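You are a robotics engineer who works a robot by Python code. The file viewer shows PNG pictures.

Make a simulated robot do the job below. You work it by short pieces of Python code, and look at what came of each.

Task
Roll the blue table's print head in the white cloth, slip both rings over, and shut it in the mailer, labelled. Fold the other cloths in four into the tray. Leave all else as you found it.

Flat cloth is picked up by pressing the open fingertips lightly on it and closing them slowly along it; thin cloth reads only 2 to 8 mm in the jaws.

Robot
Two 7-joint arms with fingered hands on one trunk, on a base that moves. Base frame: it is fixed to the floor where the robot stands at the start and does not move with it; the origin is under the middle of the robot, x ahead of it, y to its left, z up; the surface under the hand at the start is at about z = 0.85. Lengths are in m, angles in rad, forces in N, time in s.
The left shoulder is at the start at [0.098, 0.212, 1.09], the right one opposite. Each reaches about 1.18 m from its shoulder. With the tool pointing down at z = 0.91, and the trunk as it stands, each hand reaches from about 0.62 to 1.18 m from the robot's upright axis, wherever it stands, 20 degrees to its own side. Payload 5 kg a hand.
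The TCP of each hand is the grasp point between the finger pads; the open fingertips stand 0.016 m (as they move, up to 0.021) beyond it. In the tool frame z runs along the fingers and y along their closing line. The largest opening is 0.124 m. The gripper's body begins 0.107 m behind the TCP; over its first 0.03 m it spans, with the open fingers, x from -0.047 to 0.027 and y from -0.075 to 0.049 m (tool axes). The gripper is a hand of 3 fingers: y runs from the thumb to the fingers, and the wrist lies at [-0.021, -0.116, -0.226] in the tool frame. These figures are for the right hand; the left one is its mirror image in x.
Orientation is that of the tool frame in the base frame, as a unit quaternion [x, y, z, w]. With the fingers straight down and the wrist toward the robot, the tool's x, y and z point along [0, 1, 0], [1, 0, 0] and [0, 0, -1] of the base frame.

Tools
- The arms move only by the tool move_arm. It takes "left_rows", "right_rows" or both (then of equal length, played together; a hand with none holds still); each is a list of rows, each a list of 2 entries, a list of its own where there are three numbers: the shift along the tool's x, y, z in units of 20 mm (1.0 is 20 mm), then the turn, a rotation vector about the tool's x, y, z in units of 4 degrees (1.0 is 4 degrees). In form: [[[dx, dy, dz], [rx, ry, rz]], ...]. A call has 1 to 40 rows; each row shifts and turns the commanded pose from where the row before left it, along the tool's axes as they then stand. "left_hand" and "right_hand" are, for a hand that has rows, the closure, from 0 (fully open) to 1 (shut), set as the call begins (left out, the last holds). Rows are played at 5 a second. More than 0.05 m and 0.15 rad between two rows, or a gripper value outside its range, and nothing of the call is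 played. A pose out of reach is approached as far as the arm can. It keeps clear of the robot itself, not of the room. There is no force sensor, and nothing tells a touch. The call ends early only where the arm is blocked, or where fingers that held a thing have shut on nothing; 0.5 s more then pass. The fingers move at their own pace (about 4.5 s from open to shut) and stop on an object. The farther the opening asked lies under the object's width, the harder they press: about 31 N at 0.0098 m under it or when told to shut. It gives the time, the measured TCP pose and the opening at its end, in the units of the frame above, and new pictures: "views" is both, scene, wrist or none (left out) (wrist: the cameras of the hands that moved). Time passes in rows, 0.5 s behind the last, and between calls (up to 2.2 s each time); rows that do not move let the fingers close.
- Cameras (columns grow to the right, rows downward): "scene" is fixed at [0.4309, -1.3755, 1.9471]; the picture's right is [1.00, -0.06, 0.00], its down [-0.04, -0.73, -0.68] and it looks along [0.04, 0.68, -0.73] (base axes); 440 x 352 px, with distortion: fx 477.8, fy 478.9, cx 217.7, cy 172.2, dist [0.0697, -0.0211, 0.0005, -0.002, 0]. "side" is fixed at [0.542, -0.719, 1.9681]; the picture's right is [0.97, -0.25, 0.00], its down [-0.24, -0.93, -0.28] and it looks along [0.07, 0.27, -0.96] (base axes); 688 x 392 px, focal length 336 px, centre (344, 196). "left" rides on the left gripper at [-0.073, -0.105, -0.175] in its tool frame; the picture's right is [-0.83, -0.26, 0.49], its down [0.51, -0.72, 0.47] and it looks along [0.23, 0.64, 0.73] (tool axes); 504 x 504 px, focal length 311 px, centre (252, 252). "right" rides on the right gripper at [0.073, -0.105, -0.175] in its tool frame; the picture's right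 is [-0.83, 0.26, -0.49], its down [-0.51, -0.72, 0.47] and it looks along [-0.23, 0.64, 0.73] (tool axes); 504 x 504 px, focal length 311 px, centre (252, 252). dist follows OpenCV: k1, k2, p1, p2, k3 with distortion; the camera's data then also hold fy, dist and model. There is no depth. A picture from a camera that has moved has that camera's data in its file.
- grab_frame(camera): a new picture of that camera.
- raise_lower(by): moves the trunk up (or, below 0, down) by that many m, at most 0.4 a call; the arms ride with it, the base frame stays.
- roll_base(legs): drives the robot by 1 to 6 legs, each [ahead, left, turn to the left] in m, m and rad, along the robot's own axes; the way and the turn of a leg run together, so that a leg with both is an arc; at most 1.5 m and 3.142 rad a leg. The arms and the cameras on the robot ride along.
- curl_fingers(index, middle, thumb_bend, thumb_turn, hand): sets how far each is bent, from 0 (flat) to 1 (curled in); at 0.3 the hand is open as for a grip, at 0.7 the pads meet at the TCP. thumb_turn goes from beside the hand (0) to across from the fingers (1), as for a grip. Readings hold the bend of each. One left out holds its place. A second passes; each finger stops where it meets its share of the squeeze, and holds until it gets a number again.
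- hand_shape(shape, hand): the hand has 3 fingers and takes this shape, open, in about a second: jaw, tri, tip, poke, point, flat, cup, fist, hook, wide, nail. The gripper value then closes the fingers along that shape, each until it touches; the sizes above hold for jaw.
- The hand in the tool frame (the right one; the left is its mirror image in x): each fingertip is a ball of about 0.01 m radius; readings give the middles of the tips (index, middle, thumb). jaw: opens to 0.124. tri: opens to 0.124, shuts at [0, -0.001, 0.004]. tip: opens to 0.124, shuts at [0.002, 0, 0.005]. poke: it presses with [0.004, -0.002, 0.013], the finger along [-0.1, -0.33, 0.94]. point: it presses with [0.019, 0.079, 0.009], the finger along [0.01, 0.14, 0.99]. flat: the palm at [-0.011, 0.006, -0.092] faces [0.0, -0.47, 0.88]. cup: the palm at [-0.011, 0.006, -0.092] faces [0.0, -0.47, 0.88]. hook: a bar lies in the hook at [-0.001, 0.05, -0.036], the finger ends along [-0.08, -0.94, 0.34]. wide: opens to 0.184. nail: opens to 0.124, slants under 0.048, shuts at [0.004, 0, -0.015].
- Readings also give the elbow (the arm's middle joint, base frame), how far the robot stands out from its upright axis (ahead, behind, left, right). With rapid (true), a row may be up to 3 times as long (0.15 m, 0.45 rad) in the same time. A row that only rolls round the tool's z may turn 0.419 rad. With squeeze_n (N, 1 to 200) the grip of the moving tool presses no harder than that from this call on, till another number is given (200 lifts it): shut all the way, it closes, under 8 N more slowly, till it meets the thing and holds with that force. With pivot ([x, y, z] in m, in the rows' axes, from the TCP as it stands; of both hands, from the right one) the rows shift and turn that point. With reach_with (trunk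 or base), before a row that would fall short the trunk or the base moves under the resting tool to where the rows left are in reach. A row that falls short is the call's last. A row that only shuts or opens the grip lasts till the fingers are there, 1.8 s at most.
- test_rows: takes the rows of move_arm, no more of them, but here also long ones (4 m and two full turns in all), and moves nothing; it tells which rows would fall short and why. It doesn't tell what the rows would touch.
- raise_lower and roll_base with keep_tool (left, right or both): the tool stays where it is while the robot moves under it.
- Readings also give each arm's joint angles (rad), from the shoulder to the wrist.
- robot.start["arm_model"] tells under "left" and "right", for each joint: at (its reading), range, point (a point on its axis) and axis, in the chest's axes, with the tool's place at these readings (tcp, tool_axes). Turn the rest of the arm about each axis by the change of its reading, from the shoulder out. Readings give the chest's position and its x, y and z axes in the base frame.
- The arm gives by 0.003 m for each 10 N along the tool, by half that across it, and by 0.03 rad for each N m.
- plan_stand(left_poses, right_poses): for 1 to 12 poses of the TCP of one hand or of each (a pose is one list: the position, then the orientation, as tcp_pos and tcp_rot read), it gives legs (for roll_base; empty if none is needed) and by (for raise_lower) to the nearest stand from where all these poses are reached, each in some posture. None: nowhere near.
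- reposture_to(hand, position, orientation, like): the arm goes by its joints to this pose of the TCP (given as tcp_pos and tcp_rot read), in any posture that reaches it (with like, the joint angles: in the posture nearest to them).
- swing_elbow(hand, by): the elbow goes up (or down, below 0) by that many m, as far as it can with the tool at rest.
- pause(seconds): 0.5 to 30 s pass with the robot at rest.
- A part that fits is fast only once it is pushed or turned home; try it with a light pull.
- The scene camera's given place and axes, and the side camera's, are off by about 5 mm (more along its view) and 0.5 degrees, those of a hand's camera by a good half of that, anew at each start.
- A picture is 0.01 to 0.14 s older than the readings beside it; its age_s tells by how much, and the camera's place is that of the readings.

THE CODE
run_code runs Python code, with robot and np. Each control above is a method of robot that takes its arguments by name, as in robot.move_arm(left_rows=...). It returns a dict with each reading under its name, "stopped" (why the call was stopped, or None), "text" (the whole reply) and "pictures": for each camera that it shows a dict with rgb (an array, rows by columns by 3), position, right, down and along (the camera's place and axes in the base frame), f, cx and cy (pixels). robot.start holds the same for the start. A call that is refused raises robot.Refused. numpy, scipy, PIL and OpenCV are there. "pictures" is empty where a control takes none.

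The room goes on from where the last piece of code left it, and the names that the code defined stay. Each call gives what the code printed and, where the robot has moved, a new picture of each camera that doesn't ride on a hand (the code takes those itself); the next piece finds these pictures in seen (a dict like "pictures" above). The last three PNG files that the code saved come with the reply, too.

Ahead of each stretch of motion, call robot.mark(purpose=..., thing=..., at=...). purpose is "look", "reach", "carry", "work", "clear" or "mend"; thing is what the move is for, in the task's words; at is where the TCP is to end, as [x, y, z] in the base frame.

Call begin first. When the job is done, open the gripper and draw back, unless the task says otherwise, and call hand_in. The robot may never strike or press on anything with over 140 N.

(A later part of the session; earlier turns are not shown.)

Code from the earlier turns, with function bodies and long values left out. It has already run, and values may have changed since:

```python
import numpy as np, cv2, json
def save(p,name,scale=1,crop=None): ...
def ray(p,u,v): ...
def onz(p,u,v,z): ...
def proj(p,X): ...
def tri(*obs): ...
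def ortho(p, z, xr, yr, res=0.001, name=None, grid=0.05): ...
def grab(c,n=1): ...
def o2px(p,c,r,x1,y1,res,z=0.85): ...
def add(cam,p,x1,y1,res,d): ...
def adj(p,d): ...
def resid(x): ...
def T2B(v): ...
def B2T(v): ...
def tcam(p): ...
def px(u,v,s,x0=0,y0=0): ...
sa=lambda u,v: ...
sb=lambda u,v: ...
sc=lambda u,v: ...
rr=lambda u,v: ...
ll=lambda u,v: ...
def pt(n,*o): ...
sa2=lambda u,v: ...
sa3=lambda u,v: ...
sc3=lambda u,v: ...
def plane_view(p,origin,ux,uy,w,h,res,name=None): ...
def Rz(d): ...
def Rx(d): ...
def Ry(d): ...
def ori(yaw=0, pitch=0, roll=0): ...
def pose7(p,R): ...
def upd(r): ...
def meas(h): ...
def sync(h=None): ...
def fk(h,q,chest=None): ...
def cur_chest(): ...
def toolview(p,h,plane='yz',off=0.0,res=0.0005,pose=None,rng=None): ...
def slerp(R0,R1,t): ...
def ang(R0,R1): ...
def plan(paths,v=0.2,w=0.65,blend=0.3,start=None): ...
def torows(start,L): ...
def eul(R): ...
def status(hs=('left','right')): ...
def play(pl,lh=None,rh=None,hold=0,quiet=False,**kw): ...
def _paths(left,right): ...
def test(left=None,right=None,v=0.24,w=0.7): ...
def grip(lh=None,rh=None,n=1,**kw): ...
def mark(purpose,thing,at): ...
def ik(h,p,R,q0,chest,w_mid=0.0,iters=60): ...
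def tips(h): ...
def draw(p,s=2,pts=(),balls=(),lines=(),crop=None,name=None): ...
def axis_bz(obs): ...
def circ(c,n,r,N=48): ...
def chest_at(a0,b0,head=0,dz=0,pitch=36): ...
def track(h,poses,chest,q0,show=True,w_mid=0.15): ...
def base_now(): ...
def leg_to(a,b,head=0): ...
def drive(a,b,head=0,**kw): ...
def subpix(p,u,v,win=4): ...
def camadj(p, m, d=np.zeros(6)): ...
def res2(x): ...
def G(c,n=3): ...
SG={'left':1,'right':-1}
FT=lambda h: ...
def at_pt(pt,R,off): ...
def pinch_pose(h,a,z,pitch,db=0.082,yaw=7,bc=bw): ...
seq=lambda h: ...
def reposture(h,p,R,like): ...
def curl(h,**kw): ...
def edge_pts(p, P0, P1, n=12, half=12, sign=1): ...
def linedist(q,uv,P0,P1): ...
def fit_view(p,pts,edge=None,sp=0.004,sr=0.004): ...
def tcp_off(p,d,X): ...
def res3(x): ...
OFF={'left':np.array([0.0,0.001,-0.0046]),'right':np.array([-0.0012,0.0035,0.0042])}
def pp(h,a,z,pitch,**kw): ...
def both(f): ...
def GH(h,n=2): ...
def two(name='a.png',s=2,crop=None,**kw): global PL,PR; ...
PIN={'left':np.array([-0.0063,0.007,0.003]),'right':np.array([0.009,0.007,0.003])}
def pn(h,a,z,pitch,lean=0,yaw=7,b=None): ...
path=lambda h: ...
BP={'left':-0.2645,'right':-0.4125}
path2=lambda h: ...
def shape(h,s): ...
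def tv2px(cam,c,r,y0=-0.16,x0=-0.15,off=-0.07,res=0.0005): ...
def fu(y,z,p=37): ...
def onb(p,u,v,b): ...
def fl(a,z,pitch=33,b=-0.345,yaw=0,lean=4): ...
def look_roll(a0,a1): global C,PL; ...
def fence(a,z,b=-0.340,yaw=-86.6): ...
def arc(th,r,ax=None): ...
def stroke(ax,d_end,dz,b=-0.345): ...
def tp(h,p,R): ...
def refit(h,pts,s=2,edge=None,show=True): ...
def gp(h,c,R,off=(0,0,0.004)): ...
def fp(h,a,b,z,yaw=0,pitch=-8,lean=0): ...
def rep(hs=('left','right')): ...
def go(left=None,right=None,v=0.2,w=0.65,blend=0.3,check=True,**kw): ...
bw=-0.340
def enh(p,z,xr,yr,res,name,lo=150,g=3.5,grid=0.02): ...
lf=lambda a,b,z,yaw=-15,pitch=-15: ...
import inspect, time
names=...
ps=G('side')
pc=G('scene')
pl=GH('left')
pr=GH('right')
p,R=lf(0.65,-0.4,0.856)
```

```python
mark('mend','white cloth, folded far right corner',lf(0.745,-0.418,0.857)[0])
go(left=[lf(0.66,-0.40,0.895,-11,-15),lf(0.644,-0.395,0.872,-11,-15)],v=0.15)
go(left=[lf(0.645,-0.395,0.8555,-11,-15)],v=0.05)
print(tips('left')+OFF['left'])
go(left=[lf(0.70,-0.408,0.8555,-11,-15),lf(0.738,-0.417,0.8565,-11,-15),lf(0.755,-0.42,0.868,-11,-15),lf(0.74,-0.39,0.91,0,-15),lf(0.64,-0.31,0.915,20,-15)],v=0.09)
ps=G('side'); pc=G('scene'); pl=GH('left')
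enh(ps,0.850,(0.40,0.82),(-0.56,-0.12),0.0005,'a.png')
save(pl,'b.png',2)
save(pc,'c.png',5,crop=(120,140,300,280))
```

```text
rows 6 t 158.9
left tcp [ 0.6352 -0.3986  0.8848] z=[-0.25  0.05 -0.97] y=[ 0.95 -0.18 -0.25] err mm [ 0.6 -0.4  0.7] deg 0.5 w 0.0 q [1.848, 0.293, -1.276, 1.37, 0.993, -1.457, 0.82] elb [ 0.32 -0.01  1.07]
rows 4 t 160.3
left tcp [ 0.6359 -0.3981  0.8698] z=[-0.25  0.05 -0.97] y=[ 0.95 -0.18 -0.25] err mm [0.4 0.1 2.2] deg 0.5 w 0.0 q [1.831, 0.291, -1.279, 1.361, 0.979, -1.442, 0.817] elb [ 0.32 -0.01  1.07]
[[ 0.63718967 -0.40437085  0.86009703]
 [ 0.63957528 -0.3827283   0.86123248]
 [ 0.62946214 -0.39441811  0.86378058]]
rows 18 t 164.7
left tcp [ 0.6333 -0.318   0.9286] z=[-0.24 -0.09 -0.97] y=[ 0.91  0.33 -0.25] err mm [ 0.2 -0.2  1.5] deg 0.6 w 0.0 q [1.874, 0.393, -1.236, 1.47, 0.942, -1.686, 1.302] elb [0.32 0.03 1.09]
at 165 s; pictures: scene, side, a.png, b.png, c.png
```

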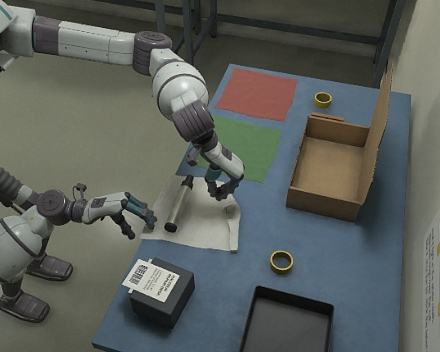

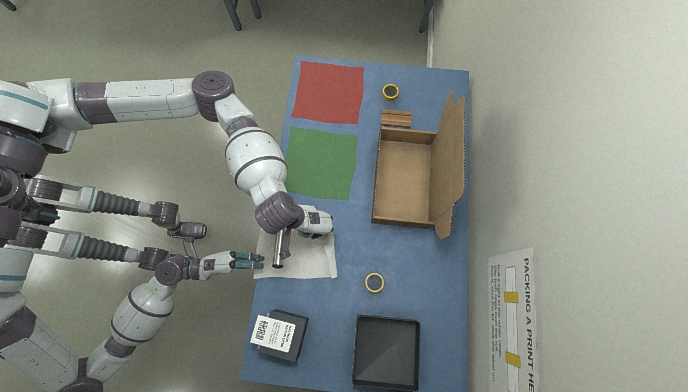

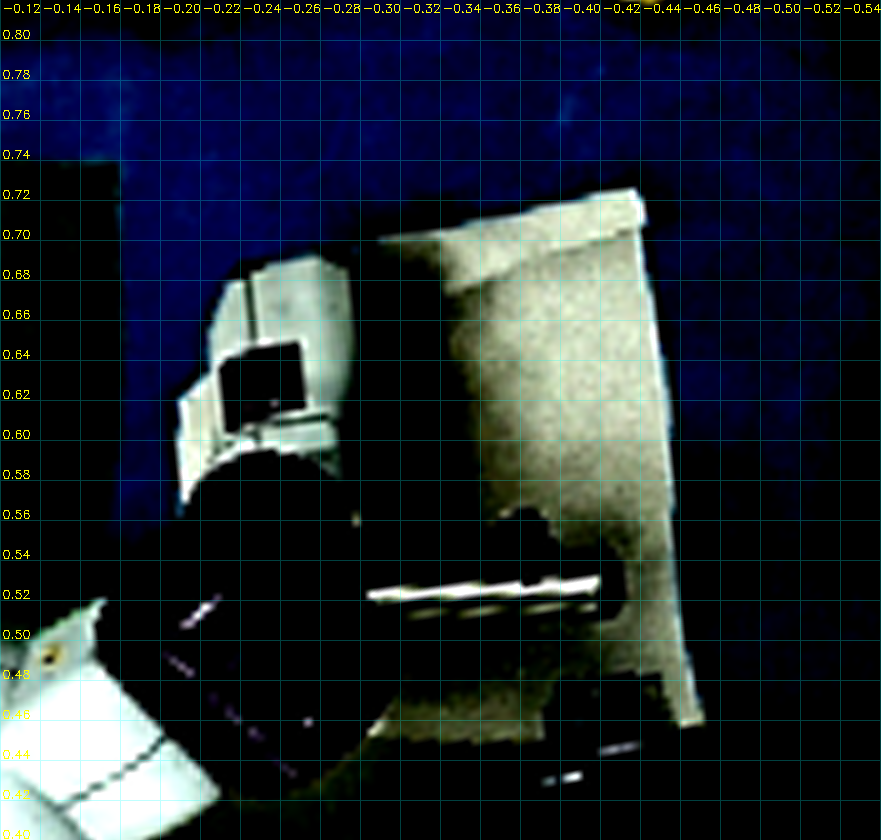

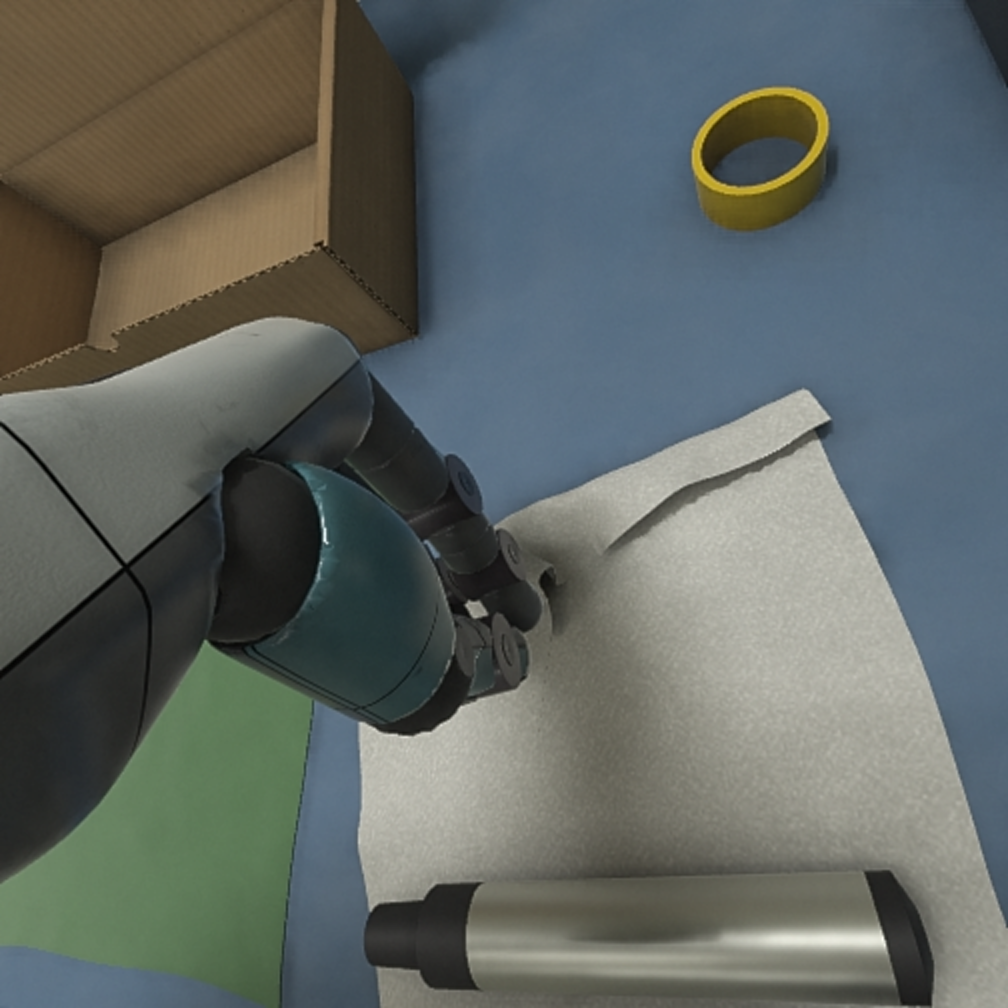

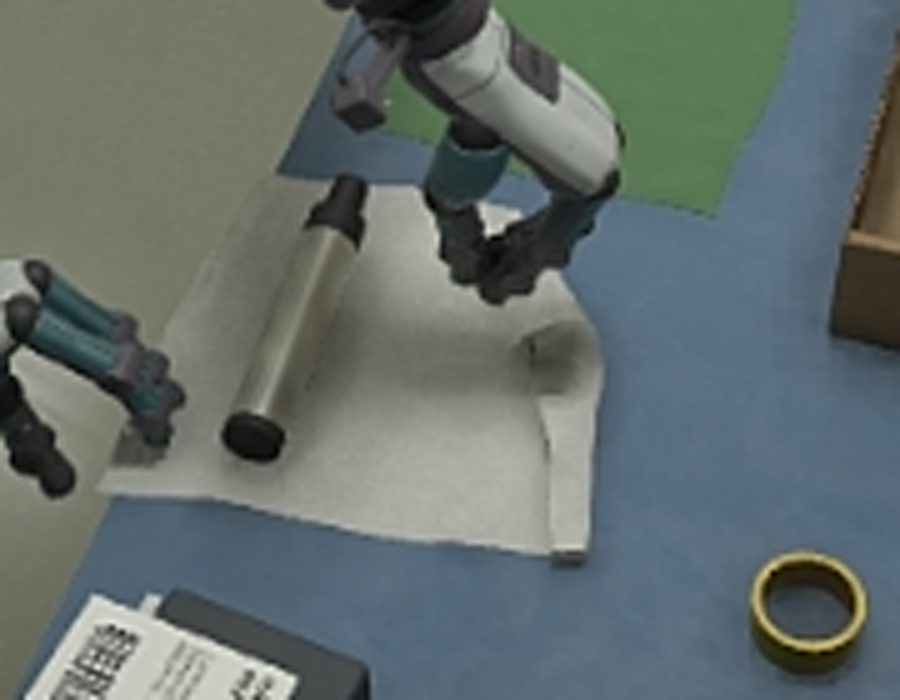

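```python
enh(pl,0.851,(0.50,0.78),(-0.48,-0.16),0.0003,'a.png',lo=90,g=2.5)
enh(pc,0.851,(0.50,0.78),(-0.48,-0.16),0.0004,'b.png',lo=70,g=2.8)
```

```text
at 165 s; pictures: a.png, b.png
```

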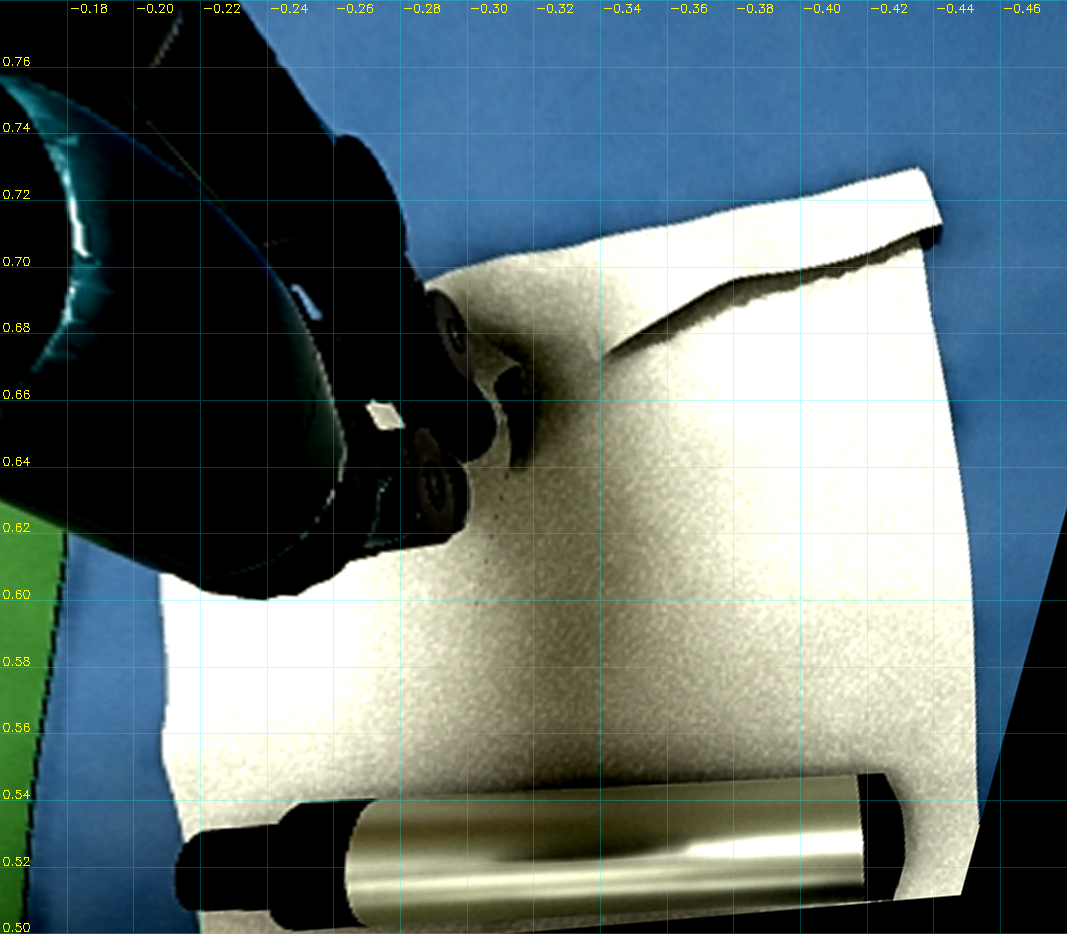

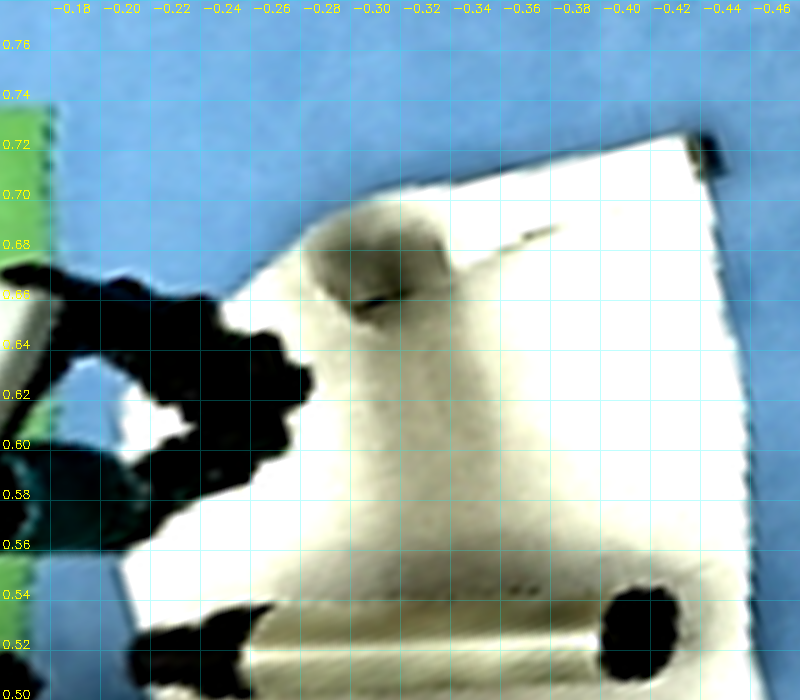

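```python
mark('mend','white cloth, folded far left corner',lf(0.733,-0.214,0.857,20)[0])
go(left=[lf(0.617,-0.288,0.875,20,-15)],v=0.12,quiet=True)
go(left=[lf(0.617,-0.288,0.8548,20,-15)],v=0.05)
print(tips('left')+OFF['left'])
go(left=[lf(0.68,-0.245,0.8548,20,-15),lf(0.733,-0.214,0.8558,20,-15),lf(0.752,-0.212,0.868,20,-15),lf(0.75,-0.25,0.915,12,-15),lf(0.70,-0.33,0.925,0,-15)],v=0.09)
ps=G('side'); pc=G('scene'); pl=GH('left')
enh(ps,0.850,(0.40,0.82),(-0.56,-0.12),0.0005,'a.png')
save(pl,'b.png',2)
save(pc,'c.png',5,crop=(120,140,300,280))
```

```text
rows 4 t 167.4
left tcp [ 0.6107 -0.296   0.8695] z=[-0.24 -0.09 -0.97] y=[ 0.91  0.33 -0.25] err mm [ 0.6 -0.2  2.6] deg 0.6 w 0.0 q [1.801, 0.461, -1.265, 1.555, 0.906, -1.635, 1.34] elb [0.3  0.06 1.06]
[[ 0.61450293 -0.30204989  0.85990134]
 [ 0.60568296 -0.28003787  0.86031223]
 [ 0.60293354 -0.29519246  0.86411736]]
rows 19 t 172.0
left tcp [ 0.6909 -0.3347  0.9386] z=[-0.26 -0.   -0.97] y=[ 0.97  0.   -0.26] err mm [-0.3  0.3  1.5] deg 0.2 w 0.0 q [1.93, 0.314, -1.248, 1.239, 1.025, -1.508, 0.855] elb [ 0.33 -0.    1.11]
at 172 s; pictures: scene, side, a.png, b.png, c.png
```

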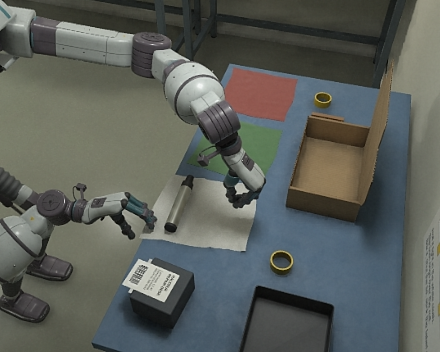

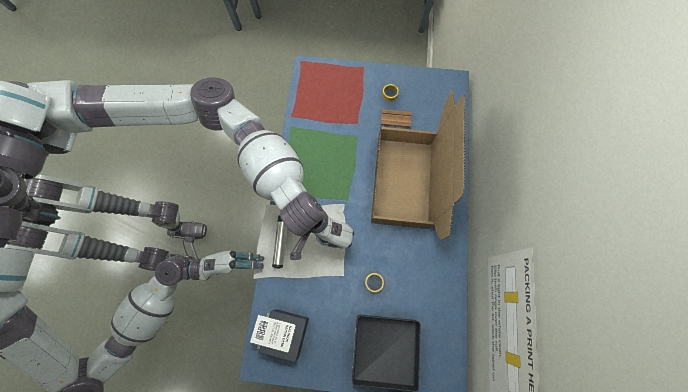

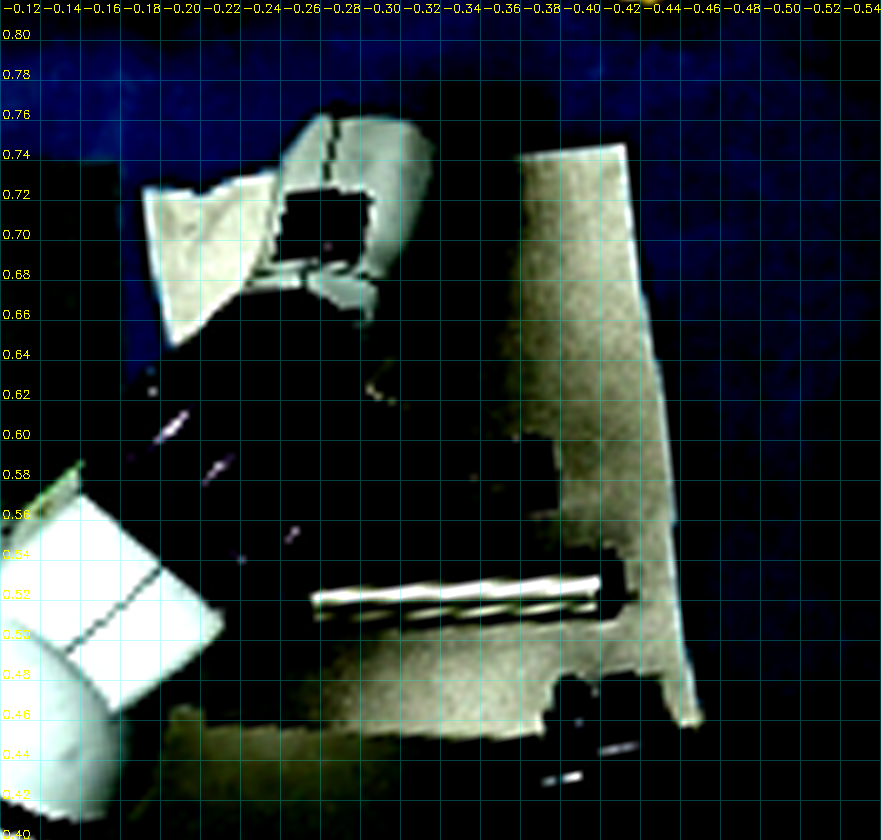

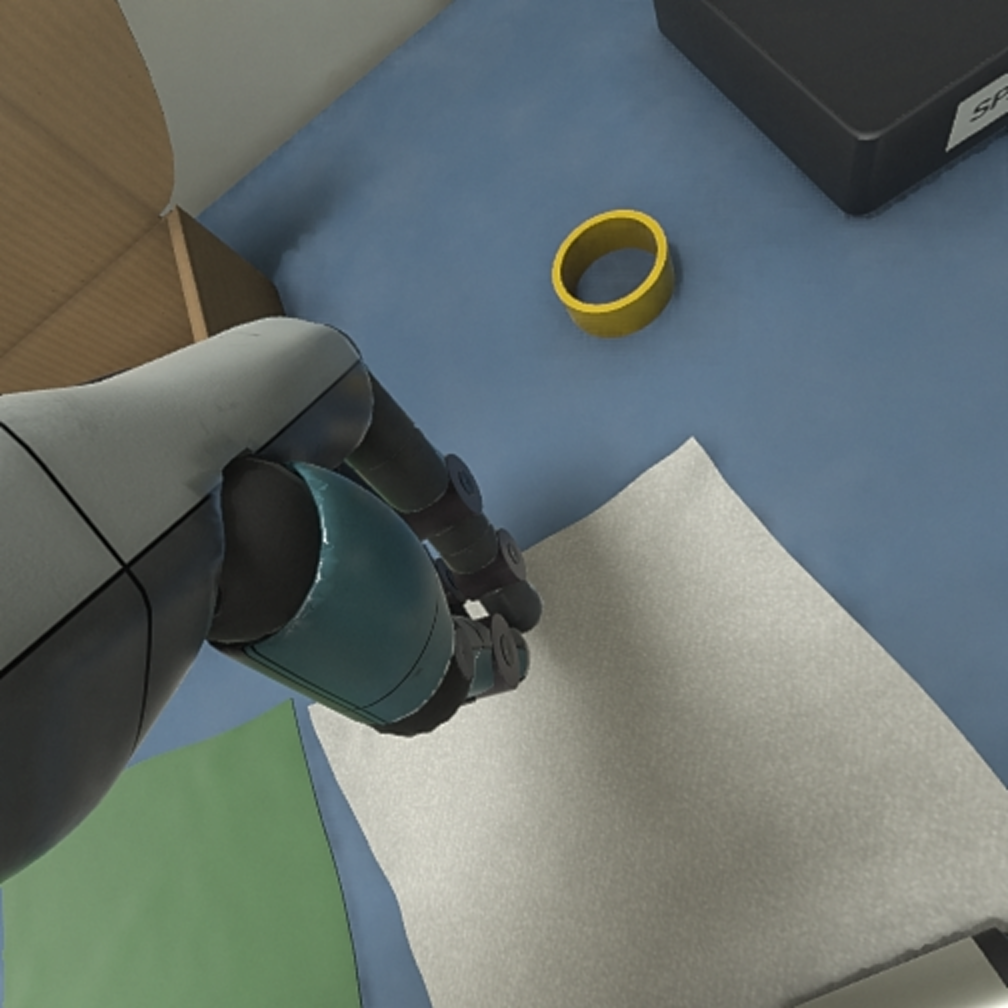

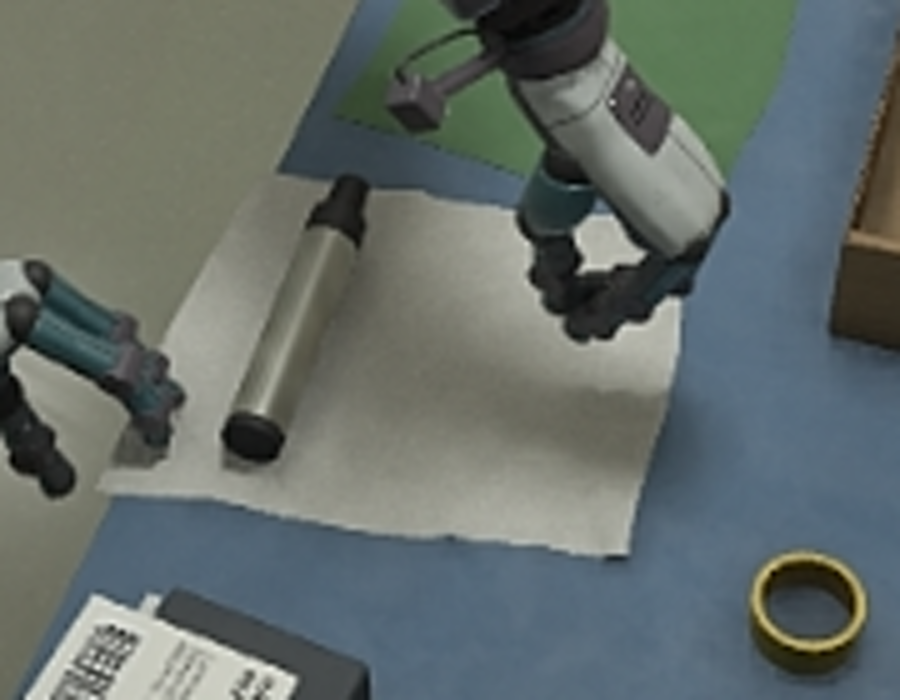

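```python
mark('reach','white cloth, near left edge',pp('left',0.476,0.8545,52)[0])
go(left=[lf(0.56,-0.28,0.945,-5,18),pp('left',0.476,0.90,52)],v=0.22)
curl('left',index=0.7,middle=0.7,thumb_bend=0.15)
ps=G('side'); pc=G('scene'); pl=GH('left'); pr=GH('right')
enh(ps,0.850,(0.40,0.80),(-0.52,-0.14),0.0004,'a.png',lo=110,g=2.5)
save(pl,'b.png',2)
enh(ps,0.866,(0.47,0.59),(-0.50,-0.18),0.00025,'c.png',lo=40,g=1.5,grid=0.01)
print(tips('left')+OFF['left'])
```

```text
rows 11 t 174.9
left tcp [ 0.4655 -0.2623  0.9004] z=[ 0.78 -0.1  -0.61] y=[ 0.61 -0.08  0.79] err mm [ 0.3 -0.6  1. ] deg 0.1 w 0.0 q [1.438, 0.867, -1.484, 2.323, -0.599, -1.319, 1.587] elb [0.14 0.22 0.98]
left curl None [0.7, 0.7, 0.34, 1.0] [[-0.009, 0.009, 0.0053], [0.0161, 0.0087, 0.0034], [0.0102, -0.0743, 0.0002]] 0.0718
[[ 0.47436484 -0.27140318  0.8995355 ]
 [ 0.47578985 -0.24628787  0.90048442]
 [ 0.42193847 -0.24549578  0.83697496]]
at 176 s; pictures: scene, side, a.png, b.png, c.png
```

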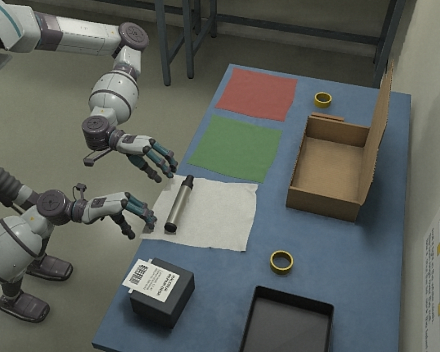

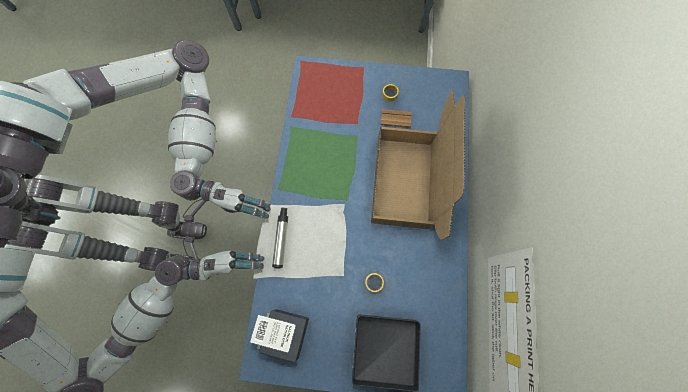

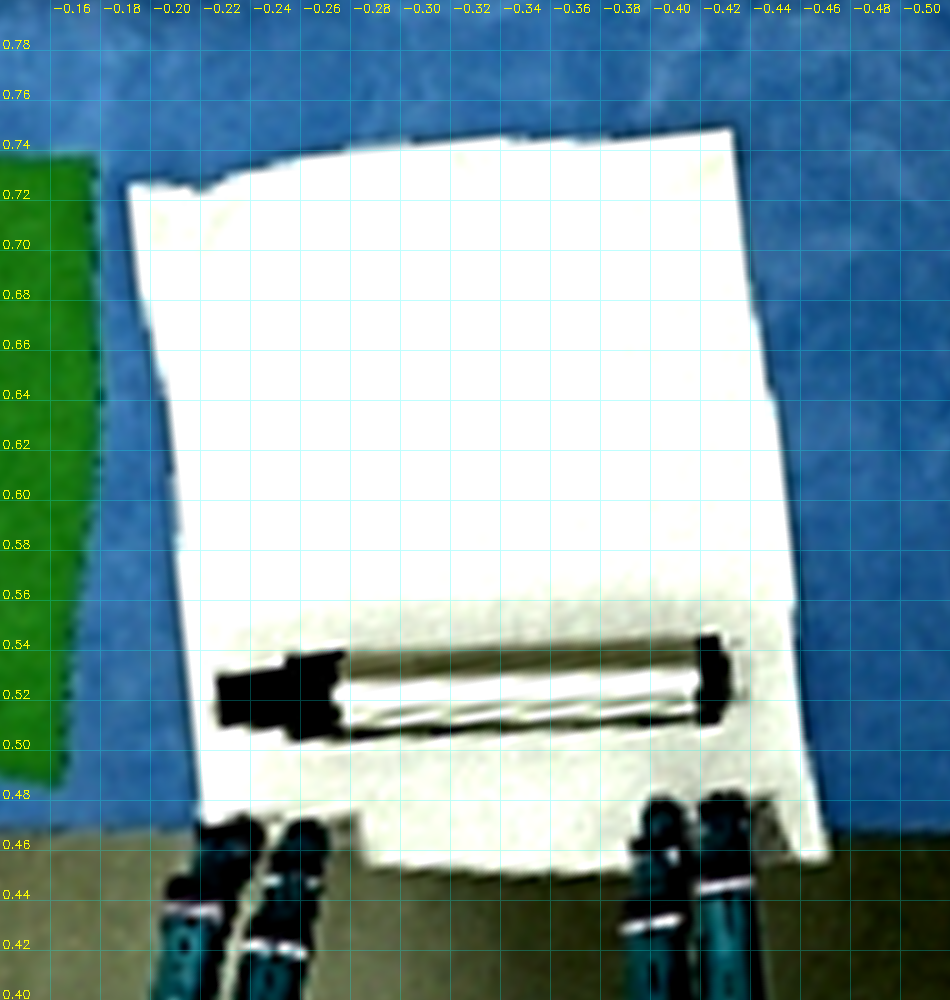

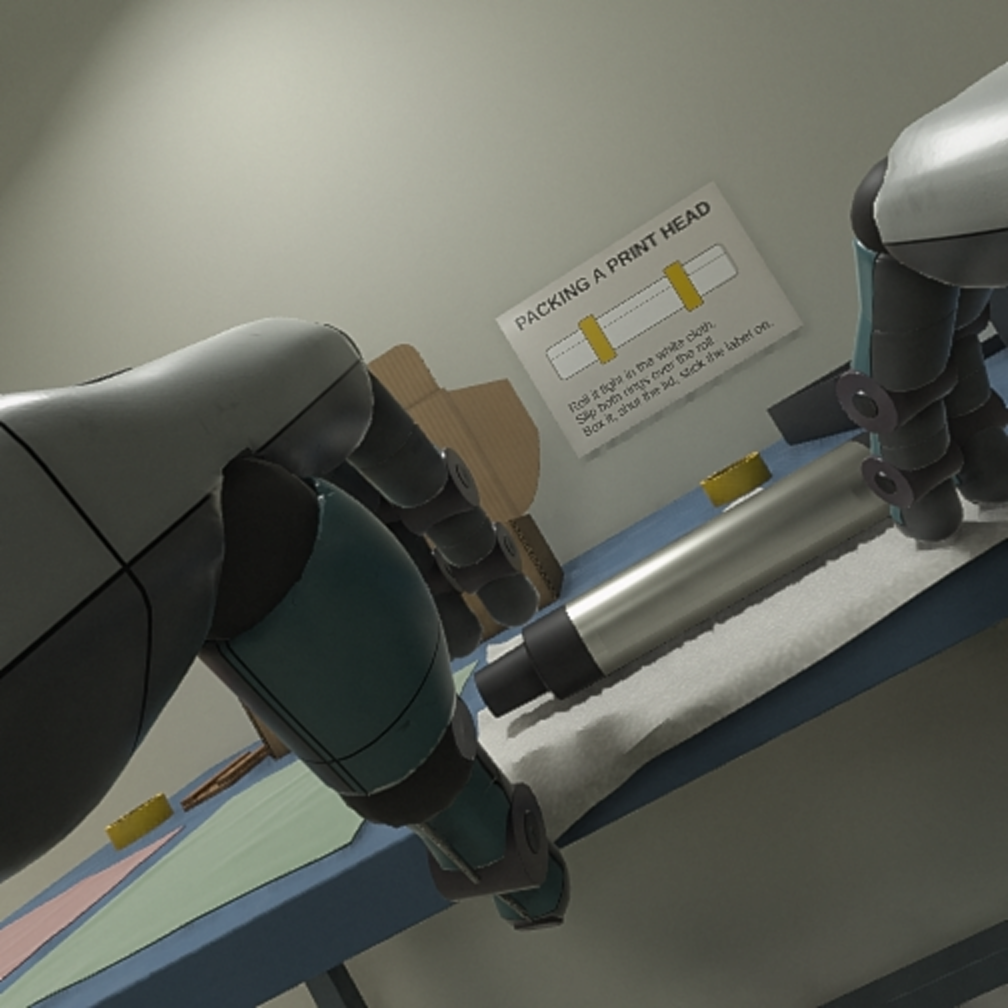

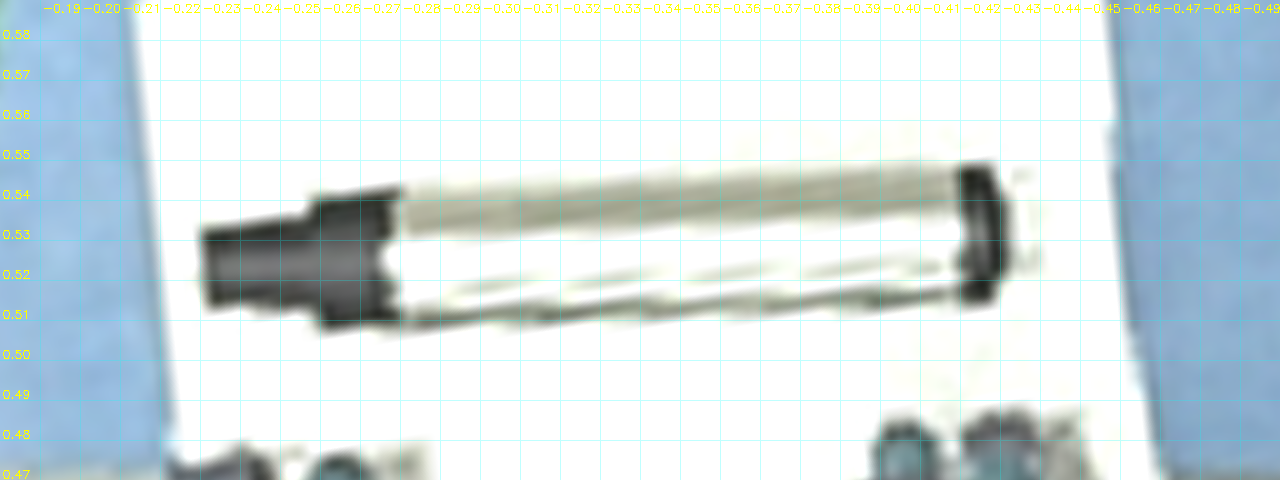

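```python
pl=GH('left',4); pr=GH('right',4)
L=[[(a,b,0.848) for a,b in ((0.4675,-0.5),(0.4675,-0.1))]]
pts=[(0.4675,b,0.848) for b in np.arange(-0.22,-0.42,-0.02)]
draw(pl,4,pts=pts,crop=(200,220,504,480),name='a.png')
draw(pr,5,pts=pts,crop=(0,140,300,370),name='b.png')
draw(pc,8,pts=pts,crop=(120,150,220,260),name='c.png')
print(pl['position'],pr['position'])
```

```text
[ 0.25464967 -0.30946407  0.91964811] [ 0.24890452 -0.37261567  0.88036326]
at 176 s; pictures: a.png, b.png, c.png
```

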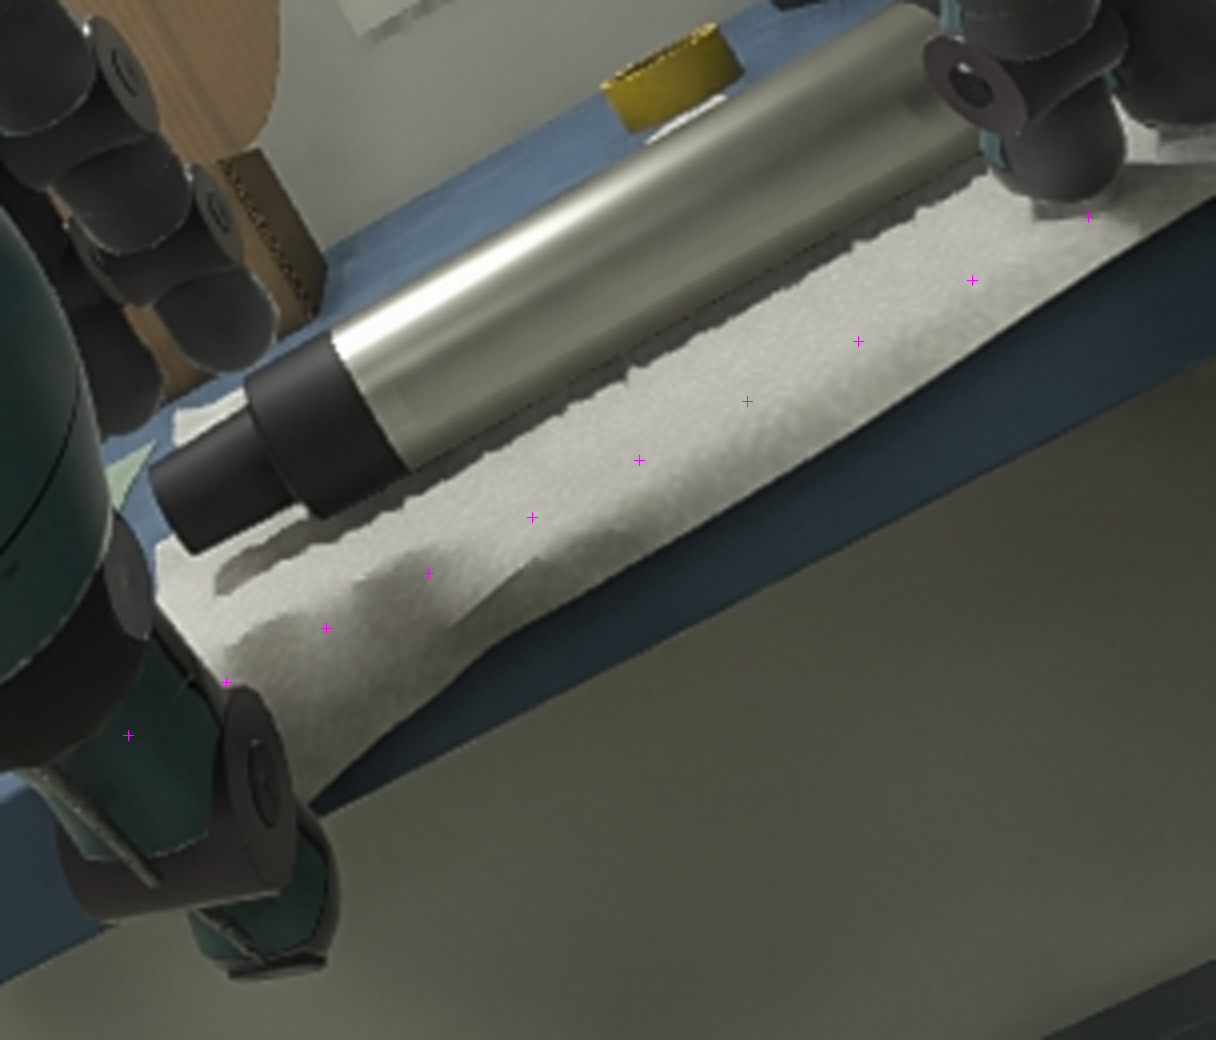

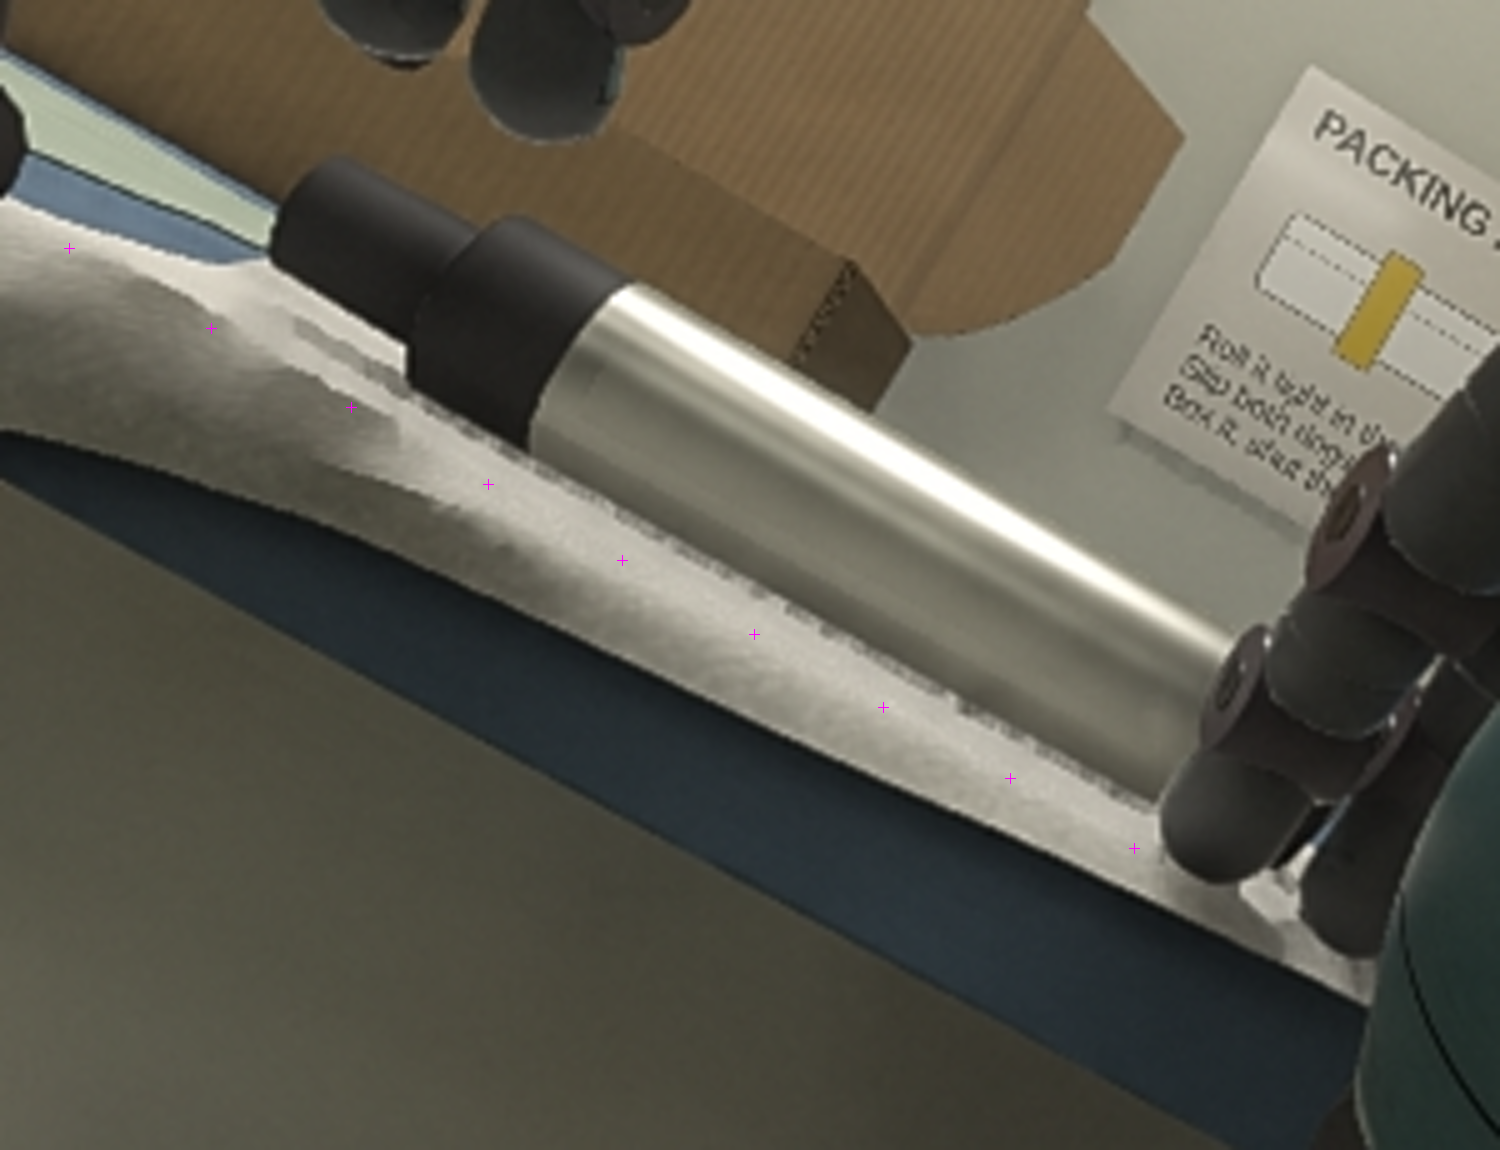

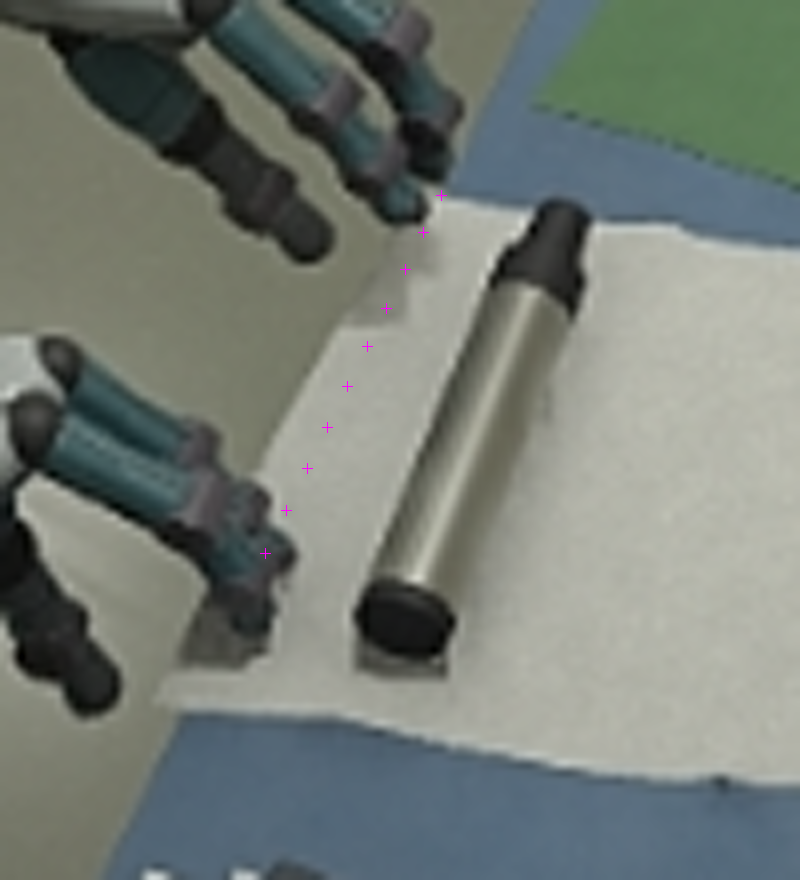

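```python
# edge polylines in both hand pictures
eL=[px(u,v,4,200,220) for u,v in [(310,805),(380,742),(440,695),(500,642),(640,556),(800,459),(950,365),(1100,268),(1214,200)]]
eR=[px(u,v,5,0,140) for u,v in [(0,430),(60,438),(150,465),(300,514),(400,556),(600,648),(800,743),(1000,838),(1200,927),(1365,1005)]]
eR=np.array(eR,float)
from scipy.interpolate import interp1d
fR=interp1d(eR[:,0],eR[:,1],fill_value='extrapolate')
for u,v in eL:
    r=ray(pl,u,v); r=r[1] if isinstance(r,tuple) else r
    best=None
    for a in np.arange(0.42,0.475,0.0005):
        t=(a-pl['position'][0])/r[0]; X=pl['position']+t*r
        uv=np.ravel(proj(pr,X)); e=abs(fR(uv[0])-uv[1])
        if best is None or e<best[0]: best=(e,X)
    print(np.round(best[1],4),round(float(best[0]),2))
```

```text
[ 0.4705 -0.2412  0.8218] 0.0
[ 0.465  -0.2589  0.8281] 0.03
[ 0.463  -0.2721  0.8312] 0.01
[ 0.4655 -0.2849  0.8332] 0.03
[ 0.4615 -0.312   0.8365] 0.07
[ 0.46   -0.3412  0.8388] 0.08
[ 0.4605 -0.3682  0.8405] 0.02
[ 0.4615 -0.395   0.8424] 0.06
[ 0.458  -0.4125  0.8446] 0.08
at 176 s; pictures: none, as the robot has not moved
```

```python
def ppl(a,z,pitch=52,db=-0.008):
    p,R=pp('left',a,z,pitch); return (p+np.array([0,db,0]),R)
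mark('reach','white cloth, near left edge',ppl(0.476,0.8535)[0])
go(left=[ppl(0.468,0.868),ppl(0.468,0.8535)],v=0.07)
print(tips('left')+OFF['left'])
go(left=[ppl(0.477,0.8535)],v=0.03)
print(tips('left')+OFF['left'])
pl=GH('left',3); pr=GH('right',3)
draw(pl,4,pts=pts,crop=(200,220,504,480),name='a.png')
draw(pr,5,pts=pts,crop=(0,140,300,370),name='b.png')
ps=G('side')
enh(ps,0.850,(0.42,0.60),(-0.50,-0.18),0.0003,'c.png',lo=80,g=1.8)
```

```text
rows 5 t 177.7
left tcp [ 0.457  -0.2704  0.8569] z=[ 0.79 -0.1  -0.61] y=[ 0.6  -0.07  0.79] err mm [-0.2 -0.7  4. ] deg 0.5 w 0.0832 q [1.388, 0.836, -1.534, 2.267, -0.702, -1.325, 1.641] elb [0.13 0.21 0.96]
[[ 0.46745379 -0.27950127  0.85737278]
 [ 0.46885957 -0.25428695  0.85803772]
 [ 0.40423953 -0.25208889  0.78721767]]
rows 4 t 178.9
left tcp [ 0.4653 -0.2705  0.8568] z=[ 0.79 -0.1  -0.61] y=[ 0.6  -0.08  0.79] err mm [-0.9 -0.8  3.9] deg 0.5 w 0.0834 q [1.391, 0.834, -1.525, 2.251, -0.693, -1.309, 1.642] elb [0.13 0.21 0.96]
[[ 0.47569227 -0.27966114  0.85725863]
 [ 0.47716032 -0.25445122  0.85795465]
 [ 0.41253555 -0.2520059   0.78714703]]
at 179 s; pictures: scene, side, a.png, b.png, c.png
```

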